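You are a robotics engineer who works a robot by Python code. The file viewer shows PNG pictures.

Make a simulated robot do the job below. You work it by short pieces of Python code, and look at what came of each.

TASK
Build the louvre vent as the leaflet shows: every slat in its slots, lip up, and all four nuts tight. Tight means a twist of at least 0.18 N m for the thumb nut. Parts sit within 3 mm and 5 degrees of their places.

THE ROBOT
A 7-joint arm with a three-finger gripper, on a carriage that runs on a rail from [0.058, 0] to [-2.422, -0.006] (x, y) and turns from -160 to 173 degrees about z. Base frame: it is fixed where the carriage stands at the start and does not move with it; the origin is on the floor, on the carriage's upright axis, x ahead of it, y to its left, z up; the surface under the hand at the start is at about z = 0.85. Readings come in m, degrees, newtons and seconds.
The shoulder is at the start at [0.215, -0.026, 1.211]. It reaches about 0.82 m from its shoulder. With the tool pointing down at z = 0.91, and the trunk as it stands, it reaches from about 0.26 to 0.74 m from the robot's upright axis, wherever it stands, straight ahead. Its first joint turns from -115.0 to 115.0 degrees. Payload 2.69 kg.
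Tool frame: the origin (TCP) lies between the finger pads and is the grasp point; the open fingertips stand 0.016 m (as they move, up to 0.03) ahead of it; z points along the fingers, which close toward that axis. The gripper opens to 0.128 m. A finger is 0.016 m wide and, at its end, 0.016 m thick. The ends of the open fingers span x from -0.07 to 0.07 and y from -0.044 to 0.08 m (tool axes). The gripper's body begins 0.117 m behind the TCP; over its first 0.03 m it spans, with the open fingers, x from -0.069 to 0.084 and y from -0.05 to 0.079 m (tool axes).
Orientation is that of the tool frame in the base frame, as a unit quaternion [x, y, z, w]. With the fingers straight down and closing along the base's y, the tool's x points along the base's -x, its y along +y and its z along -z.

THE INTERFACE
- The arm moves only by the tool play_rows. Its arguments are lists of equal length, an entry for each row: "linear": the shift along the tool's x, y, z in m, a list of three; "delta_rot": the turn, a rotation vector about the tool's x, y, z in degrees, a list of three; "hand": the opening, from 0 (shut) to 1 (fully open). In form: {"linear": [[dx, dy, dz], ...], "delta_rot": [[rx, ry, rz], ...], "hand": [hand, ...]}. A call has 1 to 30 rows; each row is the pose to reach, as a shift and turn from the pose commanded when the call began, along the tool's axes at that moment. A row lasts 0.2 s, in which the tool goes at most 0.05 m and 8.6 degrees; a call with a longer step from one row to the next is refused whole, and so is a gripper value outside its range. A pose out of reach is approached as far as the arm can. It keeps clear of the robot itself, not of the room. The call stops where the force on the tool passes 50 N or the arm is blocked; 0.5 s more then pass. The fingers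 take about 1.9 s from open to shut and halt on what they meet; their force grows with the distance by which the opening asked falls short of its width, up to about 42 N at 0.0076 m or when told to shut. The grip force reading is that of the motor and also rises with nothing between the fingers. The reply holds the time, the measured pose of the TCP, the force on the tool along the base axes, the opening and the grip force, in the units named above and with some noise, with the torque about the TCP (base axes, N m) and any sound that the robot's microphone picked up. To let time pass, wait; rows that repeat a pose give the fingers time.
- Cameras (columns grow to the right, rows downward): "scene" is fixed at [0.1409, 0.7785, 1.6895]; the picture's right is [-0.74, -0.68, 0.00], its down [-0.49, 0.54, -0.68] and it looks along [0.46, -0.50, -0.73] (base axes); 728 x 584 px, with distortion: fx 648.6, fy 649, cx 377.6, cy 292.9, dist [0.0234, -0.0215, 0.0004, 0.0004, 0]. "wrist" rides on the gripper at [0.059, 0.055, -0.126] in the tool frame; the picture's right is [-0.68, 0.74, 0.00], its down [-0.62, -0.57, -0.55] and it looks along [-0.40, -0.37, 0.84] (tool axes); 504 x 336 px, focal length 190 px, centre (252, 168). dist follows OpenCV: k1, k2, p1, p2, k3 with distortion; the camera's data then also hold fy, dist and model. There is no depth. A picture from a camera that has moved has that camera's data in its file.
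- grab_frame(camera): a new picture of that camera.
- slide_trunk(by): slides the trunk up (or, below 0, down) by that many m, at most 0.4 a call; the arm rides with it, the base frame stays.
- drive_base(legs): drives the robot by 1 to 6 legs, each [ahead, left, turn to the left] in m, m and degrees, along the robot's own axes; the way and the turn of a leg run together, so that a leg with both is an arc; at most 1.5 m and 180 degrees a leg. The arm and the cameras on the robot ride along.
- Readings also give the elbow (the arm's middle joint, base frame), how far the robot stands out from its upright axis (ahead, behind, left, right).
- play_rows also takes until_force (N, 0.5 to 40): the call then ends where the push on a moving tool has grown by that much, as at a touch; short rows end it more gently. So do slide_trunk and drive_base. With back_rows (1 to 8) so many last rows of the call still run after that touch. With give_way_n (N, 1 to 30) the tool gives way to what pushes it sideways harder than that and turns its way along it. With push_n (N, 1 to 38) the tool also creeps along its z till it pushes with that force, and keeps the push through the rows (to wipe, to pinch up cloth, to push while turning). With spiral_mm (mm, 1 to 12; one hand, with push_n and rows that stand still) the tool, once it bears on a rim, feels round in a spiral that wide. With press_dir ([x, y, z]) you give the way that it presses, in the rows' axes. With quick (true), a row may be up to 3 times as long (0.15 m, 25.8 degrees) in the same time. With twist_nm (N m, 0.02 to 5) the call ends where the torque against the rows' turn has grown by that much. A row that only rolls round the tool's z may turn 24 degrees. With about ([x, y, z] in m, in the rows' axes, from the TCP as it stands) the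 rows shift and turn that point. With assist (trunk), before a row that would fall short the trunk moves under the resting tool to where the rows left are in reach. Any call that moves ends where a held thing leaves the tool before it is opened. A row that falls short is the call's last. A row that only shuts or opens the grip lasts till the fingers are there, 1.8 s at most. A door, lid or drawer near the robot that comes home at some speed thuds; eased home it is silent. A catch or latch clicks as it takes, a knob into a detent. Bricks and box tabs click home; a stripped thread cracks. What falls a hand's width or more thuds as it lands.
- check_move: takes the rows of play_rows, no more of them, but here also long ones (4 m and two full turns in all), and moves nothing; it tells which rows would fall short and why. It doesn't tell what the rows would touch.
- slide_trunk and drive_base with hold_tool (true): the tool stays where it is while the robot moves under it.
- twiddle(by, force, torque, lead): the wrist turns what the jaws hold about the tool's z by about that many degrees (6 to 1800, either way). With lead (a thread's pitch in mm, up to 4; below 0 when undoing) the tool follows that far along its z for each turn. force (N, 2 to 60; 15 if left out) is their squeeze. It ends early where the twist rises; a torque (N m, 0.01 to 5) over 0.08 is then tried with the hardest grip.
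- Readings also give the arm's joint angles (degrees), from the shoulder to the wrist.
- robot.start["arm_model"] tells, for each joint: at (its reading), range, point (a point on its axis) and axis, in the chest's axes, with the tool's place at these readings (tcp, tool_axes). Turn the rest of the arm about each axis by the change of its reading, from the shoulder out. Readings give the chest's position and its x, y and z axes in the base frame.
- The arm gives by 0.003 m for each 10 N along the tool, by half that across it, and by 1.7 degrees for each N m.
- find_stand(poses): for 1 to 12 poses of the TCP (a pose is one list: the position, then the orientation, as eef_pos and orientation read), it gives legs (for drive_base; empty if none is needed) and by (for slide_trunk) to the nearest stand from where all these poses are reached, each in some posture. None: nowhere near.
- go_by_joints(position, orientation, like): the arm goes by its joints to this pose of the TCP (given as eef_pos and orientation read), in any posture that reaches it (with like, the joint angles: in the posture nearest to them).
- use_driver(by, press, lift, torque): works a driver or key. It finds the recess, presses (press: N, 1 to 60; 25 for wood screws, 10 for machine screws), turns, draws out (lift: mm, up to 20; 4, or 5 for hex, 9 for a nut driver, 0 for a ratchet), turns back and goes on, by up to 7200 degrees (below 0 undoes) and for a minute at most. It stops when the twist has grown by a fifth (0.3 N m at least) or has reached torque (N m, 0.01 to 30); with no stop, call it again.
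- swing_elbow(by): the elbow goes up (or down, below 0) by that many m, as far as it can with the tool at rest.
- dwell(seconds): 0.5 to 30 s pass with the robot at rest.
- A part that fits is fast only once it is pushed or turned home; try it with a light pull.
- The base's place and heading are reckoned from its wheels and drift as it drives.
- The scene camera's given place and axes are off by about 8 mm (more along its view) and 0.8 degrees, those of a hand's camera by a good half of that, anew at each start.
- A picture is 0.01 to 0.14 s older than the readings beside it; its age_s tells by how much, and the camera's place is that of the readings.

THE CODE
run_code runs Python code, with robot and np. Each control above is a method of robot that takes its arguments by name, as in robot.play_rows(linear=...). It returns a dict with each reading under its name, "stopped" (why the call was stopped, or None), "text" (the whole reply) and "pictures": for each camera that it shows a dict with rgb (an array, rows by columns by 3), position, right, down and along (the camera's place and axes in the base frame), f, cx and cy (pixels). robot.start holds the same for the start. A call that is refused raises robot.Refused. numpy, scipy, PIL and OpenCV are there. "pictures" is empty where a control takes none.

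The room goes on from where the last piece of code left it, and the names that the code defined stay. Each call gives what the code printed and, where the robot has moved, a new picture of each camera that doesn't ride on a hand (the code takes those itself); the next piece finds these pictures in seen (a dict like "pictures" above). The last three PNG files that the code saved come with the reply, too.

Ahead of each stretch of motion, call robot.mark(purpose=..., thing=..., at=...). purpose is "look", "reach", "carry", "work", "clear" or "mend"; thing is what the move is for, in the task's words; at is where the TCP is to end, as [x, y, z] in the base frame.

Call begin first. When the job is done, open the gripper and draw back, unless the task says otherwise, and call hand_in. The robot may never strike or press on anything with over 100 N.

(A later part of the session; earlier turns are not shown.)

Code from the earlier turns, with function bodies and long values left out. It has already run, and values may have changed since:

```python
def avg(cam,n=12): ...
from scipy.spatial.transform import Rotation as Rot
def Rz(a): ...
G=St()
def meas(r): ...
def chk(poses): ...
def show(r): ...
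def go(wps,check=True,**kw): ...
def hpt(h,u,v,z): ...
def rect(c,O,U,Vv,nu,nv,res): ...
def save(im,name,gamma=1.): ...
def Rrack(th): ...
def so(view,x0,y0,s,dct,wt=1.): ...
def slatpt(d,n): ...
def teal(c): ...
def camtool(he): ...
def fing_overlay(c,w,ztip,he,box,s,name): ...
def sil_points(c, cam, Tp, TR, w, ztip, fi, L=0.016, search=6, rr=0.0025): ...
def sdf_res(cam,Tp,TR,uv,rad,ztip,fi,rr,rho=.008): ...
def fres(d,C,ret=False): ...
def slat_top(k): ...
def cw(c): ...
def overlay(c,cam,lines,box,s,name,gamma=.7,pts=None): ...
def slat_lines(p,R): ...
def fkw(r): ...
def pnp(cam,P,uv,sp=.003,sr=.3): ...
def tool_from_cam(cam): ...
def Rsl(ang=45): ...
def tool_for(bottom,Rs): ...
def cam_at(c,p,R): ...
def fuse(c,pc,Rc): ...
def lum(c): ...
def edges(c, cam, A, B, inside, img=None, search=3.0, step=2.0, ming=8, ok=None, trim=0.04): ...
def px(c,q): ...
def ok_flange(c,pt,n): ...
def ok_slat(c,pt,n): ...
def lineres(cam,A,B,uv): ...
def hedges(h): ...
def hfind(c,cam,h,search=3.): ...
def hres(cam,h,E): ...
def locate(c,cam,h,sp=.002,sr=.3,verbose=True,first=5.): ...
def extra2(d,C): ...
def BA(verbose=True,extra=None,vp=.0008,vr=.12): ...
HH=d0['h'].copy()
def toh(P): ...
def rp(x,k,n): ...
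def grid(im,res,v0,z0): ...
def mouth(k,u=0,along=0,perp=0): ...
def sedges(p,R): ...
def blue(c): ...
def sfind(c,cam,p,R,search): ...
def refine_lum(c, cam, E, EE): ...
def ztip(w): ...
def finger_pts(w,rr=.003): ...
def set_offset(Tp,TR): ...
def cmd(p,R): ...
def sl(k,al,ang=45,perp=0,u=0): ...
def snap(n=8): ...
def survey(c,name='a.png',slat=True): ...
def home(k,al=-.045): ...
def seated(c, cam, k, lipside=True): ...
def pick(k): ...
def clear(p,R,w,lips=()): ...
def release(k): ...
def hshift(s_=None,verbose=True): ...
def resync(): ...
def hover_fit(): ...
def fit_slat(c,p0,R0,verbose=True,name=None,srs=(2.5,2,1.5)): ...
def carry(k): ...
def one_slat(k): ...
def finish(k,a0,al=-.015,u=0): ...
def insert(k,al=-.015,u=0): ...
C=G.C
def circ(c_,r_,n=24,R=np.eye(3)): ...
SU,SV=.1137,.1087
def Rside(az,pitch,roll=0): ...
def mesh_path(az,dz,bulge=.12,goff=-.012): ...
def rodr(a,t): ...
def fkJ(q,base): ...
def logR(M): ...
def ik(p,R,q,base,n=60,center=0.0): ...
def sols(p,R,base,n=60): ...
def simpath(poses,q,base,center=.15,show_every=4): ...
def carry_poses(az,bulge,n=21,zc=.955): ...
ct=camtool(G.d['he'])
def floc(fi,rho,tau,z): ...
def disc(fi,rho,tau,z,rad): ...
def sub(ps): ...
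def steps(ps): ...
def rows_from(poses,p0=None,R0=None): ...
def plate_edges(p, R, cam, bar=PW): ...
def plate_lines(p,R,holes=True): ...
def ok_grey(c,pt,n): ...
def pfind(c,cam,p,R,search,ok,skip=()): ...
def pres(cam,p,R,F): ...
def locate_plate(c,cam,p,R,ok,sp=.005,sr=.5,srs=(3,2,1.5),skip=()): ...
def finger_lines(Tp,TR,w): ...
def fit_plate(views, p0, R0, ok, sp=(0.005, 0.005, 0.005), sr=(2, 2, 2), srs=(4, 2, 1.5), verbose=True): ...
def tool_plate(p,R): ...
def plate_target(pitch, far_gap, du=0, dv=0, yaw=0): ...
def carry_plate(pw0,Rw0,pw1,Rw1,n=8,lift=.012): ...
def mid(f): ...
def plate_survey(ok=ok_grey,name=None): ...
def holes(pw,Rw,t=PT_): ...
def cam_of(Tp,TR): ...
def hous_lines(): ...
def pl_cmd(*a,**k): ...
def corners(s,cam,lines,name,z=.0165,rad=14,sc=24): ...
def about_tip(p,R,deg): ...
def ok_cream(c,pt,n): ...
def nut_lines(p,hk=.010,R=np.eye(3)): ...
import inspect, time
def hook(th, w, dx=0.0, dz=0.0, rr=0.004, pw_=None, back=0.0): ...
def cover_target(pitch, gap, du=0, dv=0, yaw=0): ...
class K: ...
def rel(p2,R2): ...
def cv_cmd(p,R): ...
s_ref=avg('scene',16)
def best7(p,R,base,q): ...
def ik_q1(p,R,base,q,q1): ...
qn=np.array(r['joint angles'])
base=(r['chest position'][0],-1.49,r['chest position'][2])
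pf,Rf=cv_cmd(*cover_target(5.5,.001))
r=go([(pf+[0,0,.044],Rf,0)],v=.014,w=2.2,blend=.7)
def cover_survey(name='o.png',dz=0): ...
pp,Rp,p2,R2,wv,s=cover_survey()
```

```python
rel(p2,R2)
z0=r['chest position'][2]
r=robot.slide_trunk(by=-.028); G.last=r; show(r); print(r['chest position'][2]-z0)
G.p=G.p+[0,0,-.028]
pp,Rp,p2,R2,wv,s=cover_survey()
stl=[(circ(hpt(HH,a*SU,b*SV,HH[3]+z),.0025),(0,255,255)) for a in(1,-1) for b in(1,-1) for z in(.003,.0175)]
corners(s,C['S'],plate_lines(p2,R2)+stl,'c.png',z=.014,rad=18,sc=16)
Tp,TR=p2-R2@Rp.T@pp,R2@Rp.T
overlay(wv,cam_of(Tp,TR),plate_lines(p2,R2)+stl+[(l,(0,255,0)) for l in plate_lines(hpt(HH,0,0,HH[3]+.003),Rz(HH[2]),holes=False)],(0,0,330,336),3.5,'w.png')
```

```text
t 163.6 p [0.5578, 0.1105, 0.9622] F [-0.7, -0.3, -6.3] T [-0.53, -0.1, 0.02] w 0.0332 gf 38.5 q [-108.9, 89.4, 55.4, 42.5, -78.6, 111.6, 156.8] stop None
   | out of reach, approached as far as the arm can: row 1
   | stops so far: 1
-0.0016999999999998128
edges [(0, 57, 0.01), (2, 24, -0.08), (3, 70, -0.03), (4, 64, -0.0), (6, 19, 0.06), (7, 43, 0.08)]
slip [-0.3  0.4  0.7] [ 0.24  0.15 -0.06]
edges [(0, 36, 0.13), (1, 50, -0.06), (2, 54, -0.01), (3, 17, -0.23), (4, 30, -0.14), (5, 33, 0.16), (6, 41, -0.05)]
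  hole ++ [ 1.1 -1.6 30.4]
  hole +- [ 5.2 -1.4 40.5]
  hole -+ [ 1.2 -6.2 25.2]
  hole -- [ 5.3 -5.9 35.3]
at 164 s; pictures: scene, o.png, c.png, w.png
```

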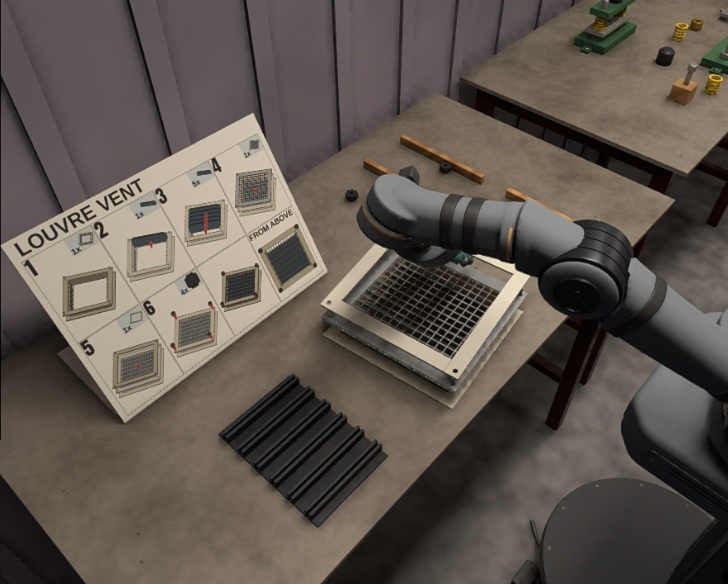

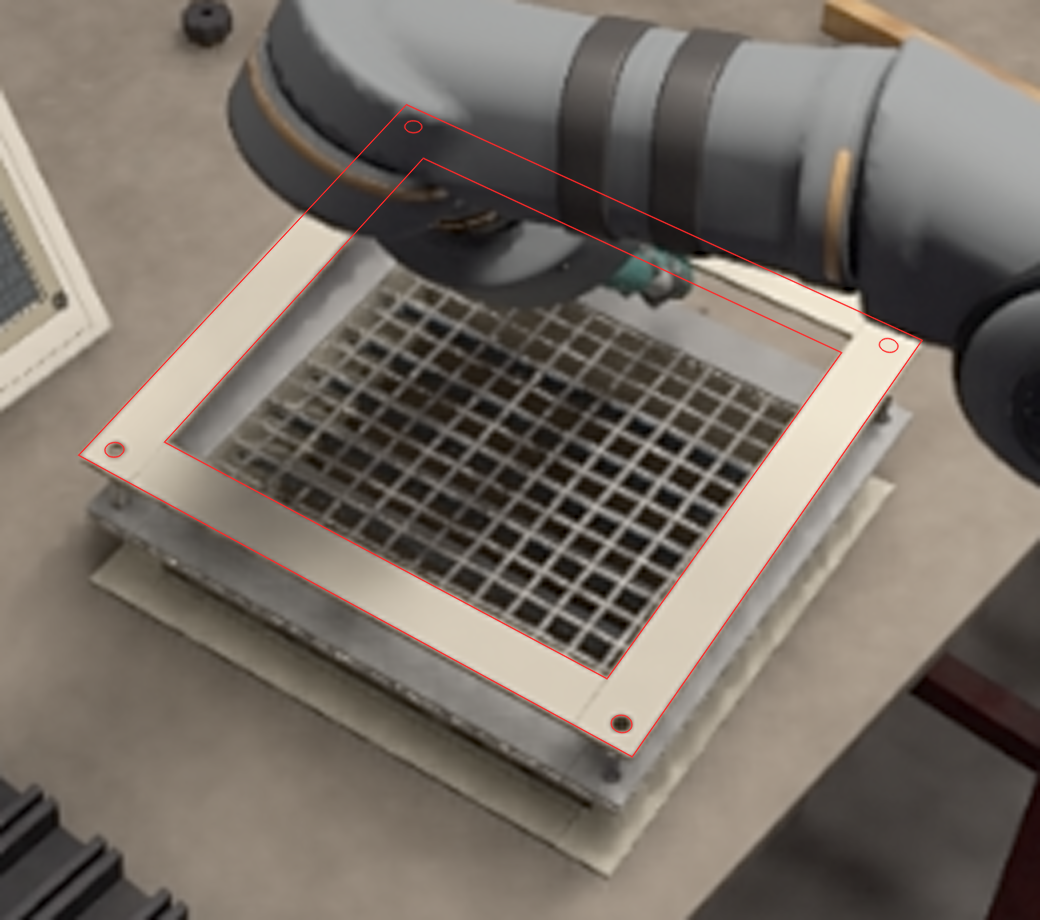

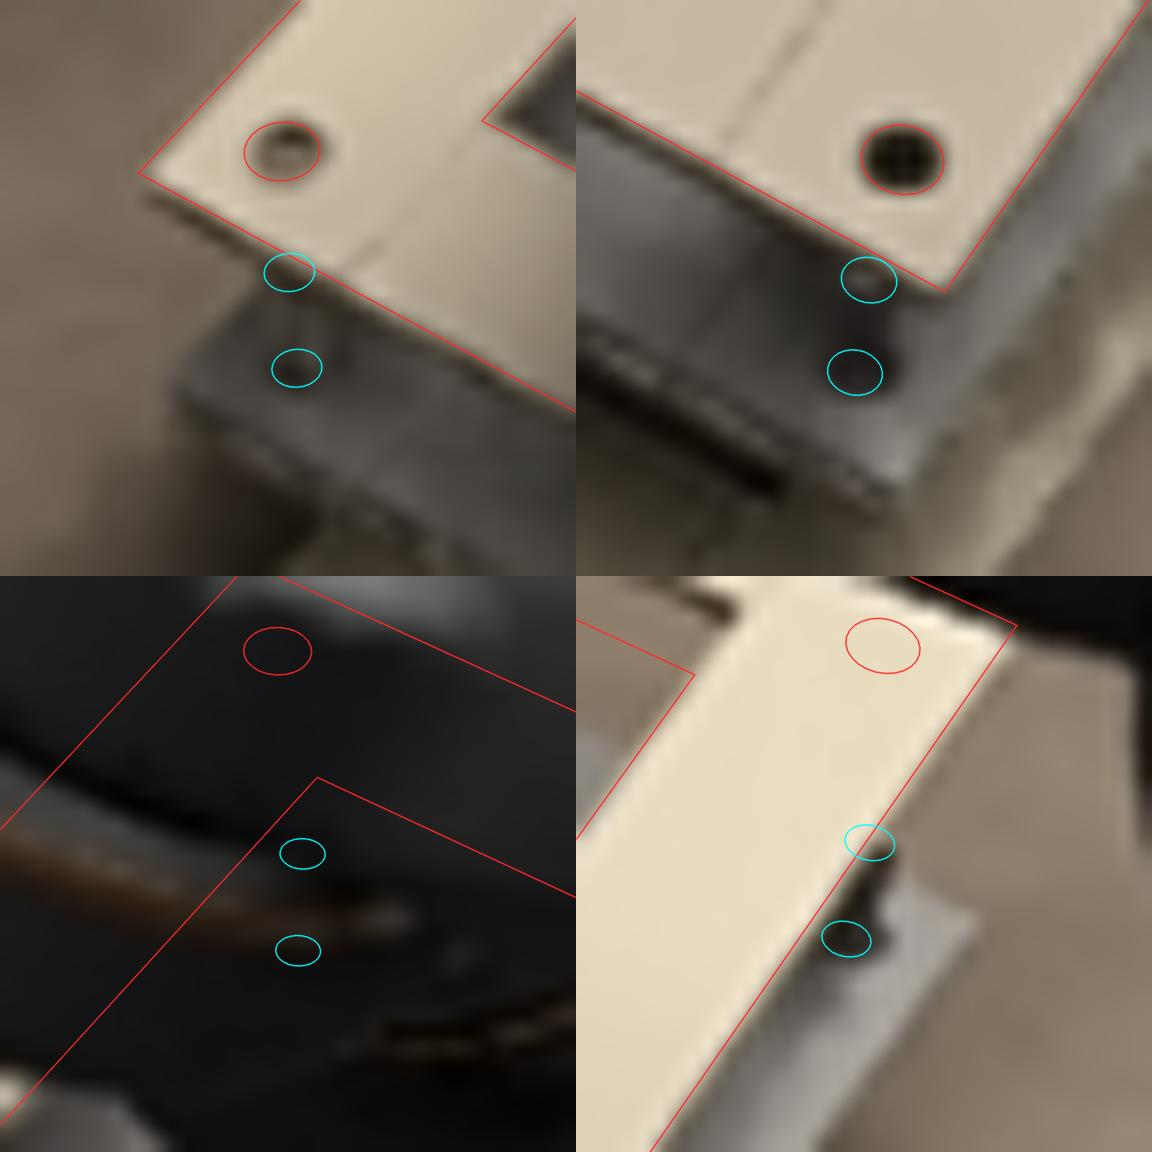

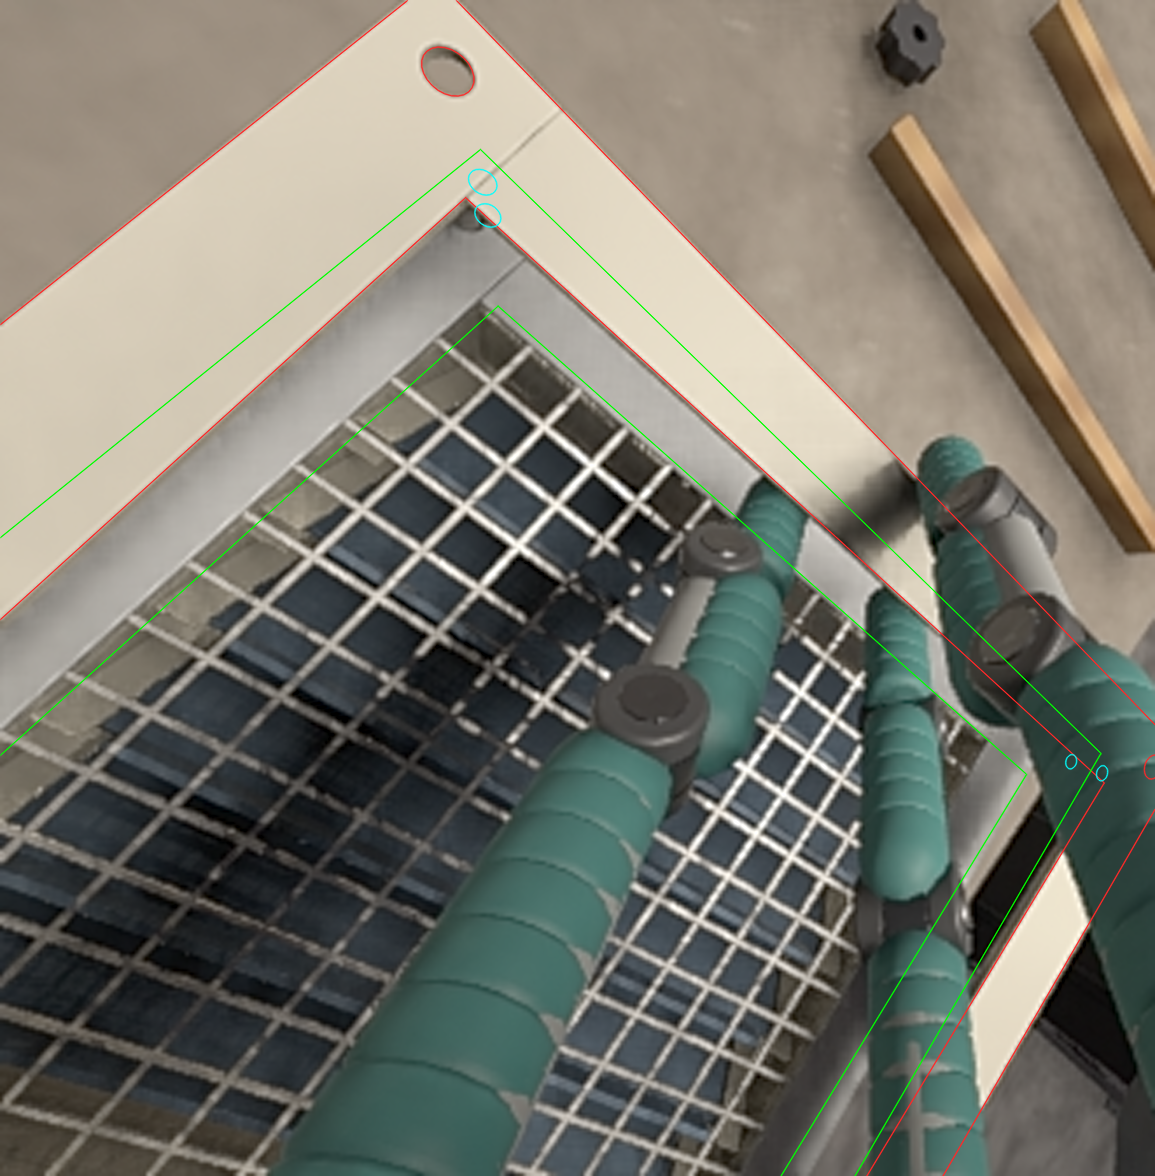

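```python
print(r['text'])
G.p=G.p+[0,0,.010]
p2,R2=fit_plate([(s,C['S'],.5)],G.p+G.R@K.p,G.R@K.R,ok_cream,sp=(.004,.004,.002),sr=(.6,.6,1),srs=(5,2.5,1.5)); e=holes(p2,R2)
for dz in(0,-.005,-.01,-.02,-.028):
    print(dz,chk([(G.p+[0,0,dz*f],G.R,0) for f in(.25,.5,.75,1)]))
qn=np.array(r['joint angles']); base=(r['chest position'][0],-1.49,r['chest position'][2])
for hd,dx in((0,0),(25,0),(40,0),(0,-.06),(0,-.1)):
    b=(base[0]+dx,base[1]+hd,base[2]); 
    for q1 in(-105,-95,-85,-75,-65,-55):
        q,e_=ik_q1(pf,Rf,b,qn,q1)
        if e_<.5 and q[6]<172: print(hd,dx,q.round(0))
```

```text
time_s: 163.6
eef_pos: [0.5578, 0.1105, 0.9622]
orientation: [0.928, 0.059, 0.023, 0.367]
ft_force: [-0.7, -0.3, -6.3]
wrist_torque: [-0.53, -0.1, 0.02]
grip_width: 0.0332
grasp_force: 38.5
joint angles: [-108.9, 89.4, 55.4, 42.5, -78.6, 111.6, 156.8]
elbow: [0.3087, 0.2295, 1.1641]
out of reach, approached as far as the arm can: row 1
trunk travel left (down, up): [-0.647, 0.343]
robot x, y, heading: [0.0471, -0.0042, -1.7]
stands out: [0.577, 2.686, 0.364, 0.219]
chest position: [0.0516, 0.0011, 1.0295]
chest axes: [[0.9997, -0.0259, -0.0005], [0.0259, 0.9997, -0.0002], [0.0005, 0.0002, 1.0]]
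stops so far: 1
edges [(0, 37, 0.19), (1, 48, 0.12), (2, 56, 0.04), (4, 30, -0.23), (5, 33, -0.19), (6, 45, -0.08), (7, 17, 0.05)]
  hole ++ [-0.9 -0.6 32.2]
  hole +- [-0.4  0.4 53.4]
  hole -+ [-0.9 -1.  33.1]
  hole -- [-0.4  0.  54.4]
0 every row is in reach
-0.005 every row is in reach
-0.01 every row is in reach
-0.02 every row is in reach
-0.028 every row is in reach
0 0 [-105.   85.   52.   56.  -74.  101.  169.]
25 0 [-85.  94.  56.  48. -75. 102. 163.]
40 0 [-75. 100.  66.  27. -80. 112. 150.]
40 0 [-65.  90.  53.  54. -73.  98. 167.]
0 -0.06 [-95.  77.  67.  25. -82. 116. 149.]
0 -0.06 [-85.  66.  54.  53. -74. 102. 167.]
0 -0.1 [-75.  56.  59.  42. -77. 108. 160.]
0 -0.1 [-65.  44.  52.  57. -74. 102. 170.]
at 164 s; pictures: scene
```

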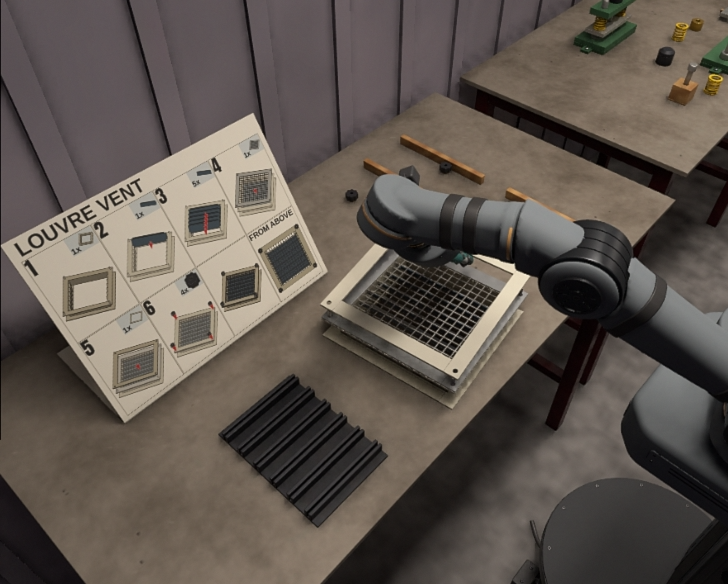

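```python
rel(p2,R2)
# where the mesh really lies (scene picture from before the carry)
pM,RM=fit_plate([(s_ref,C['S'],.5)],hpt(HH,0,0,HH[3]+.003),Rz(HH[2]),ok_grey,sp=(.003,.003,.0001),sr=(.02,.02,1),srs=(3,1.5)); eM=holes(pM,RM)
Tp,TR=p2-R2@Rp.T@pp,R2@Rp.T
overlay(wv,cam_of(Tp,TR),plate_lines(p2,R2)+stl+[(l,(0,255,0)) for l in plate_lines(pM,RM)],(60,20,260,220),5.5,'w.png')
corners(s_ref,C['S'],[(l,(0,255,0)) for l in plate_lines(pM,RM)]+stl,'c.png',z=.010,rad=14,sc=20)
```

```text
edges [(0, 48, -0.08), (1, 65, 0.11), (2, 53, 0.05), (3, 57, -0.21), (4, 40, 0.06), (5, 53, -0.03), (6, 43, -0.06), (7, 48, 0.11)]
  hole ++ [-0.1 -1.3 -0. ]
  hole +- [-0.2 -1.3 -0.1]
  hole -+ [-0.1 -1.1 -0. ]
  hole -- [-0.2 -1.1 -0.1]
at 164 s; pictures: w.png, c.png
```

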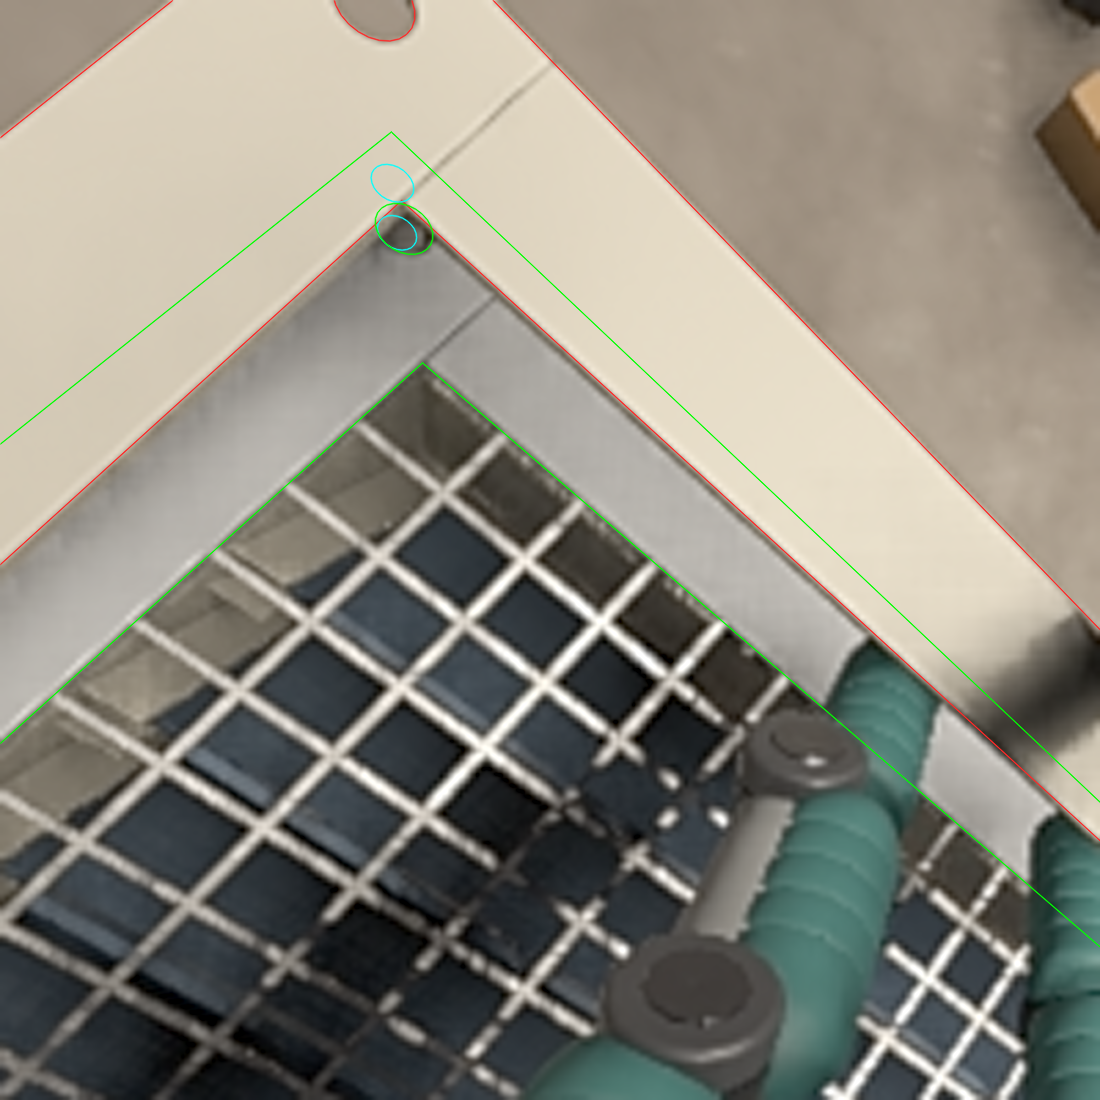

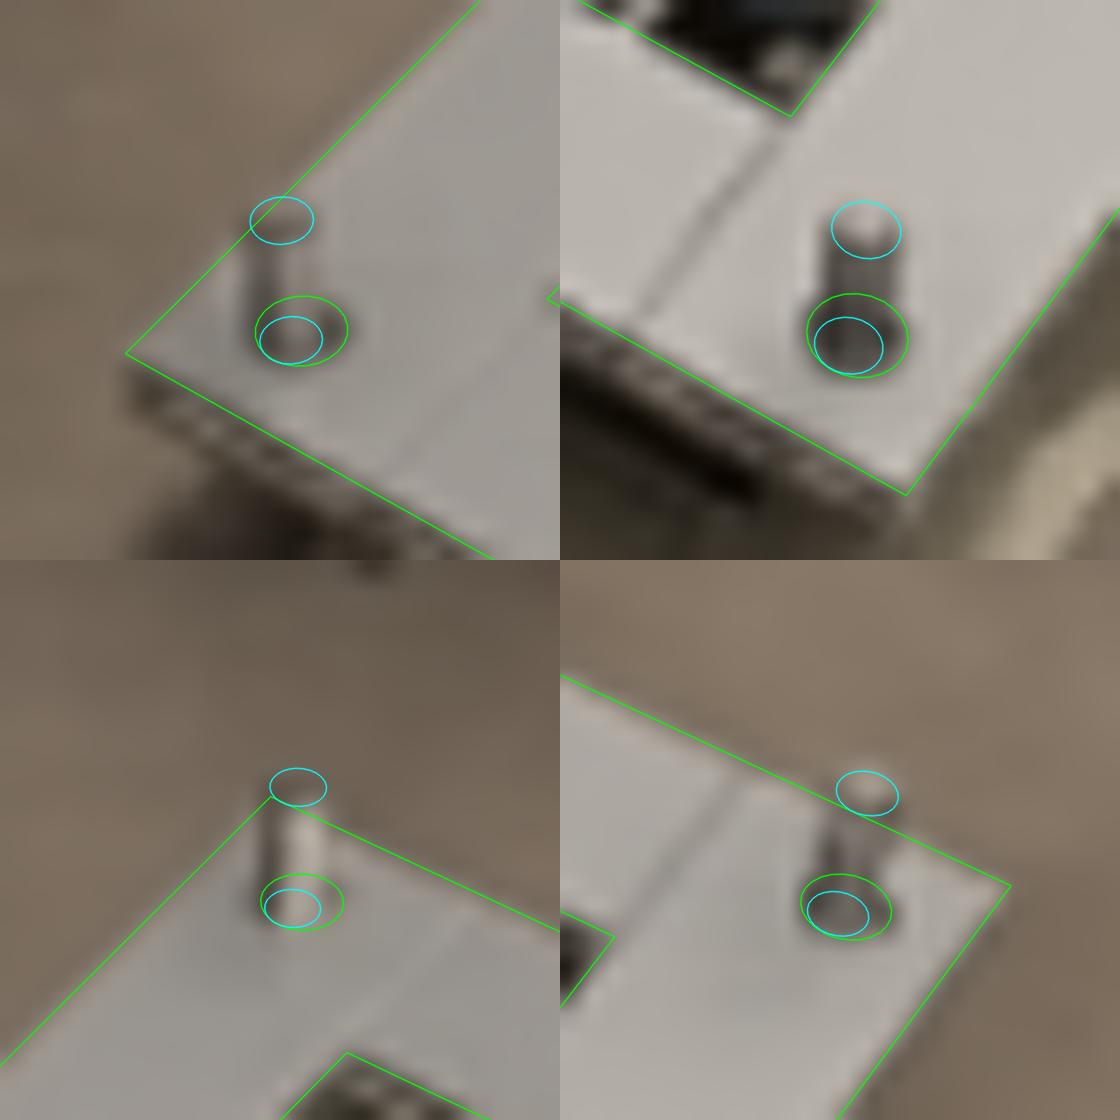

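```python
p1,R1=cv_cmd(*cover_target(5.6,.017)); print((p1-G.p).round(4),np.degrees(Rot.from_matrix(R1@G.R.T).as_rotvec()).round(2))
r=go([(p1,R1,0)],v=.004,blend=.5,until_force=2.5); print(r['chest position'])
pp,Rp,p2,R2,wv,s=cover_survey()
corners(s,C['S'],plate_lines(p2,R2)+stl,'c.png',z=.014,rad=18,sc=16)
```

```text
[ 0.0003  0.0009 -0.0127] [ 0.03 -0.24 -0.09]
t 165.0 p [0.5582, 0.1109, 0.9501] F [0.4, -0.2, -6.7] T [-0.54, -0.05, -0.01] w 0.0332 gf 38.4 q [-109.8, 90.3, 57.0, 42.2, -77.9, 110.3, 158.4] stop None
   | joints allow a turn about the tool's z of: [20.0, -360.0]
   | stops so far: 1
   err mm [ 0.8 -0.9  3.8] deg [-0.12  0.35  0.17]
[0.0517, 0.0011, 1.0295]
edges [(0, 56, 0.01), (2, 24, -0.08), (3, 69, -0.01), (4, 64, -0.01), (6, 19, 0.09), (7, 45, 0.05)]
slip [-0.3  0.4  0.8] [ 0.16  0.13 -0.06]
edges [(0, 35, 0.13), (1, 49, -0.02), (2, 56, 0.08), (4, 29, -0.17), (5, 34, -0.0), (6, 46, -0.09), (7, 16, 0.03)]
  hole ++ [-0.  -0.3 20.5]
  hole +- [ 0.1  0.7 41.7]
  hole -+ [-0.  -0.3 21.7]
  hole -- [ 0.1  0.7 43. ]
at 165 s; pictures: scene, o.png, w.png, c.png
```

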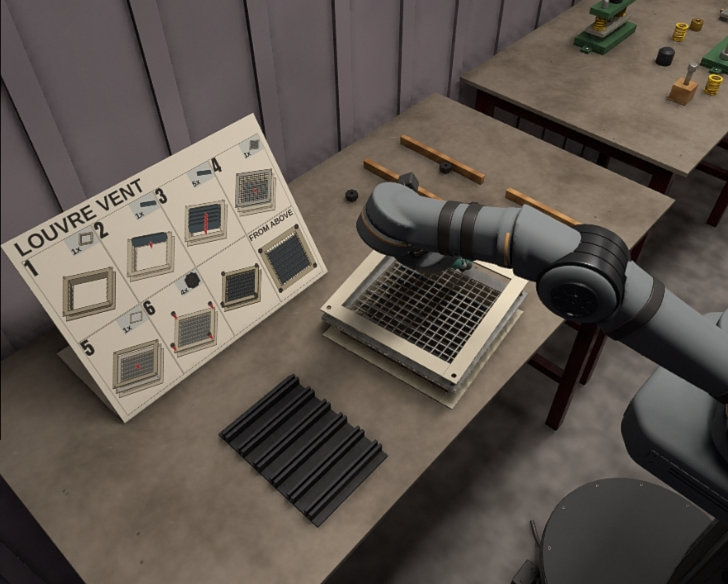

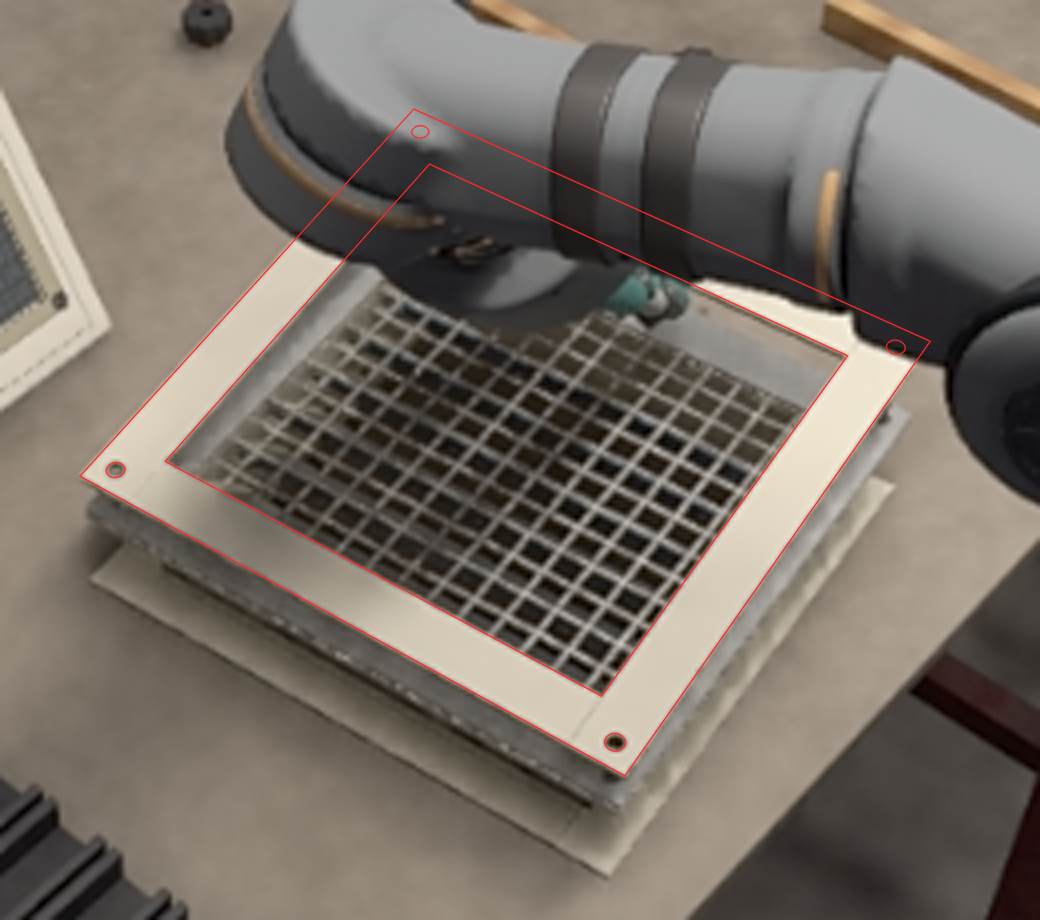

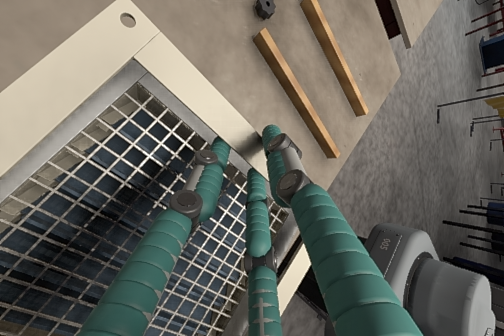

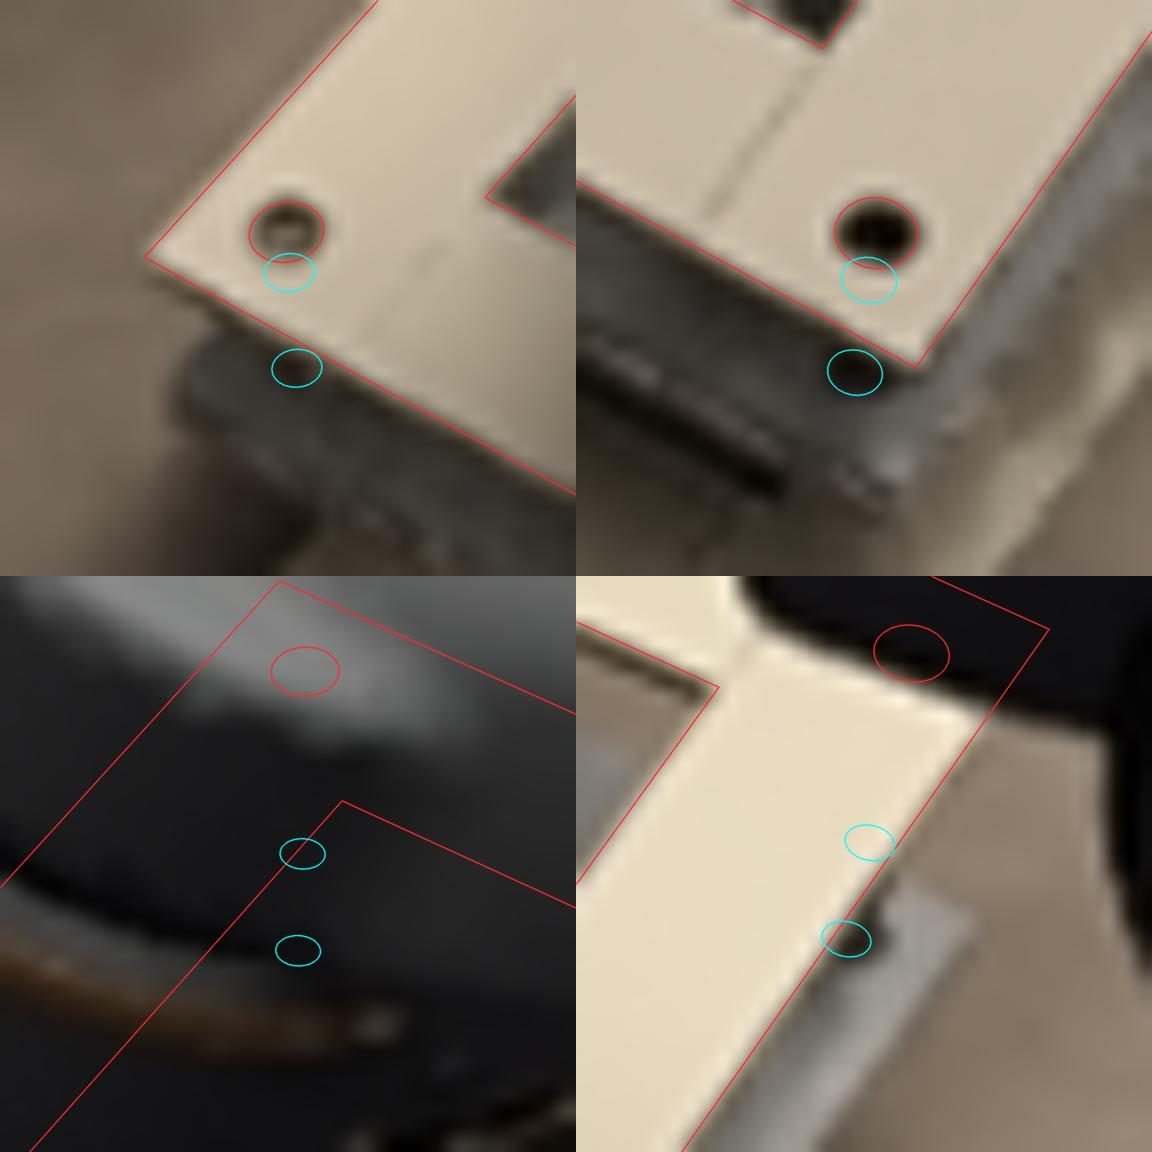

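```python
rel(p2,R2)
pt2,Rt2=cover_target(5.6,.0012,dv=.0001)
Tp,TR=pt2-Rt2@Rp.T@pp,Rt2@Rp.T
fp=finger_pts(.0332,.004)@TR.T+Tp; i=fp[:,2].argmin(); print('pair lowest above mesh',(fp[i,2]-HH[3]-.003).round(4),toh(fp[i]).round(4))
p1,R1=cv_cmd(pt2,Rt2); print((p1-G.p).round(4),np.degrees(Rot.from_matrix(R1@G.R.T).as_rotvec()).round(2))
r=go([(G.p+[0,0,-.003]+(p1-G.p)*[1,1,0],R1,0,.6),(p1,R1,0)],v=.003,blend=.4,until_force=2.5); print(r['chest position'])
pp,Rp,p2,R2,wv,s=cover_survey()
corners(s,C['S'],plate_lines(p2,R2)+stl,'c.png',z=.014,rad=18,sc=16)
```

```text
pair lowest above mesh 0.0011 [-0.0206 -0.0919  0.0041]
[-0.0002  0.0004 -0.0169] [ 0.05 -0.31 -0.  ]
t 166.6 p [0.5578, 0.1118, 0.9434] F [0.7, 0.3, -6.6] T [-0.58, -0.06, -0.07] w 0.0332 gf 39.3 q [-111.4, 91.7, 57.7, 42.2, -77.5, 109.2, 160.0] stop stopped in row 6: the force on the tool changed by as much as was asked; the commanded pose now lies on the row's line, as far along as the tool got
   | joints allow a turn about the tool's z of: [10.0, -360.0]
   | stops so far: 1
   | stopped in row 6: the force on the tool changed by as much as was asked; the commanded pose now lies on the row's line, as far along as the tool got
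   err mm [ 0.6 -0.4 14. ] deg [-0.14  0.15  0.13]
[0.0517, 0.0011, 1.0295]
edges [(0, 56, 0.01), (2, 24, -0.07), (3, 70, -0.01), (4, 64, -0.01), (6, 19, 0.07), (7, 45, 0.04)]
slip [-0.3  0.3  0.8] [ 0.12  0.12 -0.04]
edges [(0, 35, 0.1), (1, 49, -0.0), (2, 56, 0.04), (4, 28, -0.14), (5, 32, 0.02), (6, 46, -0.03), (7, 15, 0.01)]
  hole ++ [-0.9  0.7 14.7]
  hole +- [-1.2  1.7 36.1]
  hole -+ [-0.9  1.  14.2]
  hole -- [-1.2  2.  35.6]
at 167 s; pictures: scene, o.png, w.png, c.png
```

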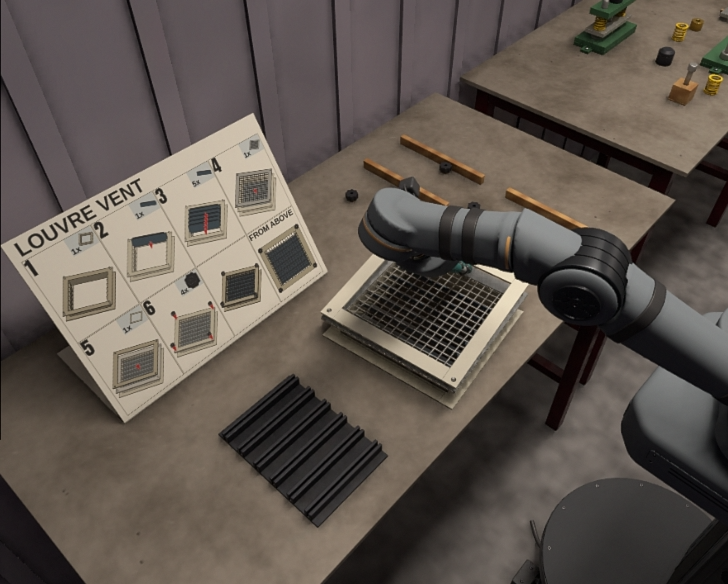

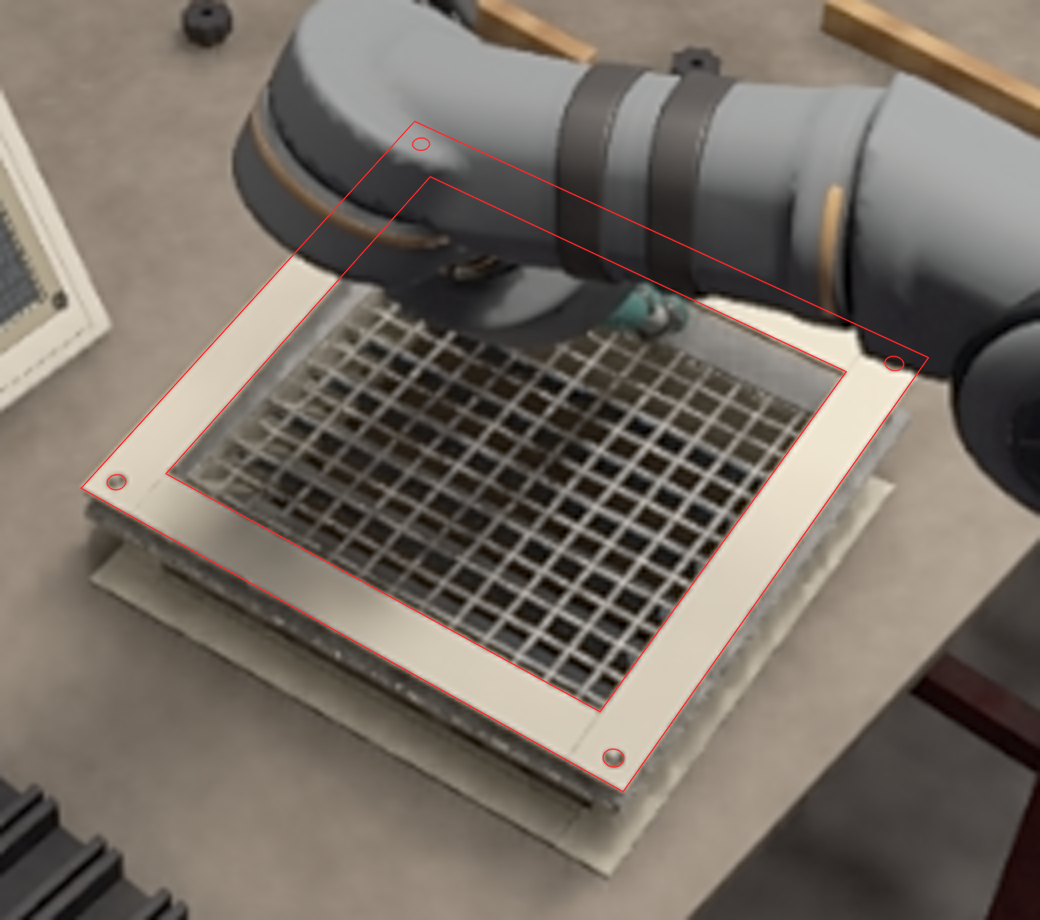

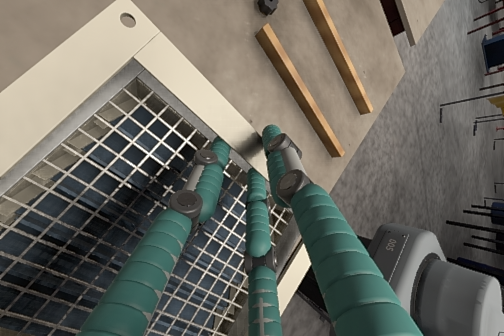

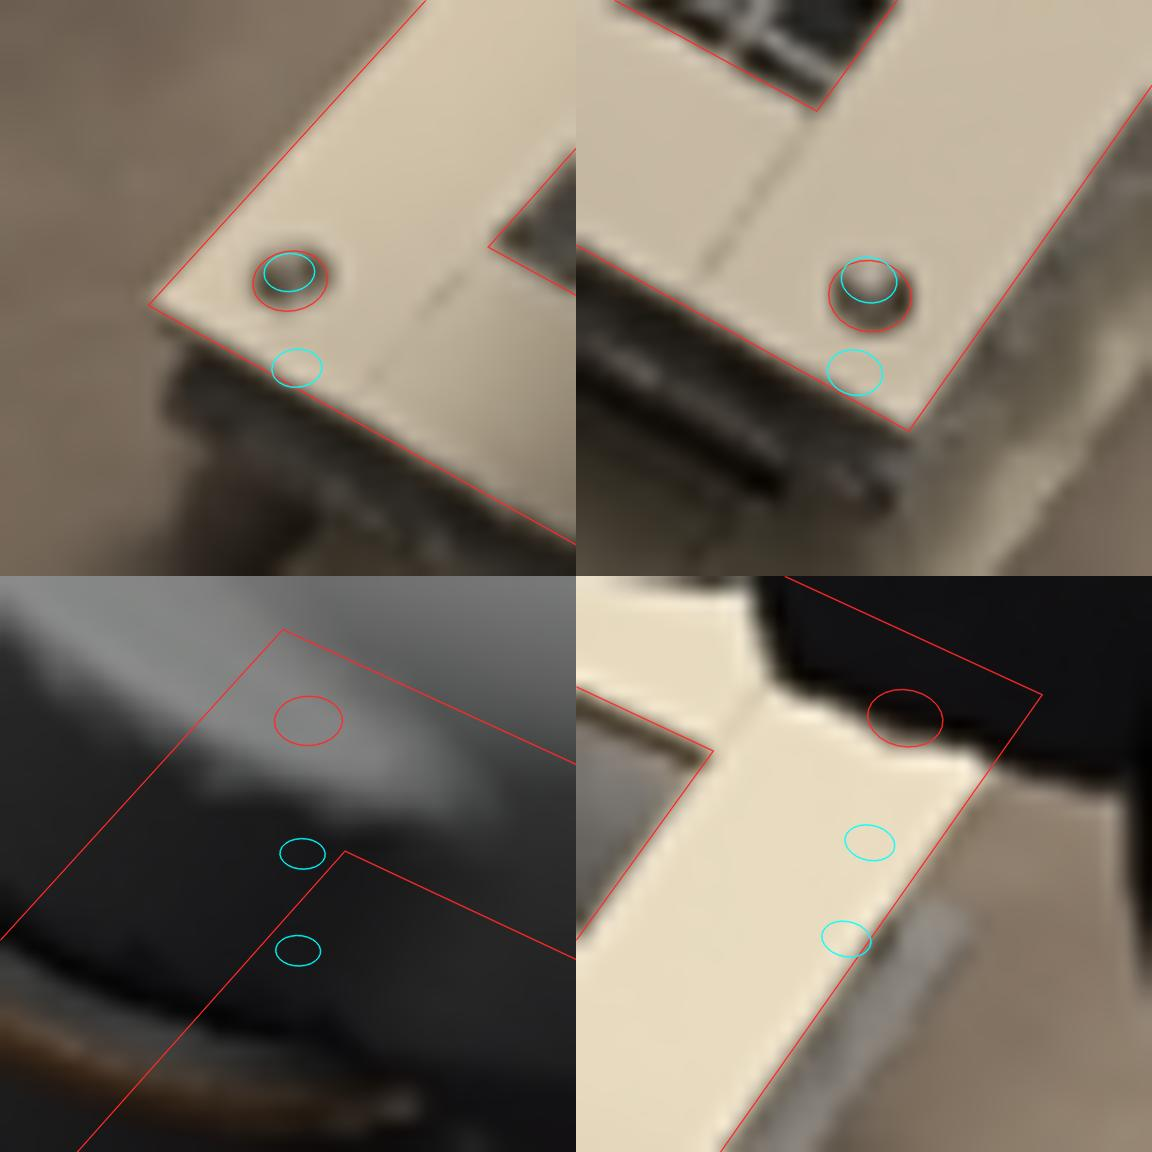

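```python
rel(p2,R2)
p1=G.p+[0,0,-.0105]
r=go([(p1,G.R,0)],v=.003,blend=.4,until_force=5.); print(r['chest position'])
pp,Rp,p2,R2,wv,s=cover_survey()
corners(s,C['S'],plate_lines(p2,R2)+stl,'c.png',z=.014,rad=18,sc=16)
```

```text
t 168.0 p [0.558, 0.1114, 0.9338] F [0.2, -1.9, -4.9] T [-0.28, 0.15, -0.09] w 0.0332 gf 38.4 q [-111.7, 92.1, 58.9, 41.9, -76.6, 108.2, 160.9] stop None
   | joints allow a turn about the tool's z of: [10.0, -360.0]
   | stops so far: 1
   err mm [ 0.2 -0.4  0.9] deg [ 0.35  0.13 -0.04]
[0.0516, 0.0008, 1.0295]
edges [(0, 56, 0.0), (2, 24, -0.09), (3, 70, 0.0), (4, 64, -0.0), (6, 19, 0.1), (7, 46, 0.01)]
slip [-0.2  0.2  0.7] [ 0.04  0.09 -0.03]
edges [(0, 33, 0.08), (1, 47, -0.05), (2, 56, 0.0), (4, 28, -0.11), (5, 33, 0.06), (6, 46, -0.01), (7, 16, -0.01)]
  hole ++ [-0.2  0.4  5.7]
  hole +- [-0.4  1.3 25.7]
  hole -+ [-0.2  0.5  4.9]
  hole -- [-0.4  1.4 25. ]
at 168 s; pictures: scene, o.png, w.png, c.png
```

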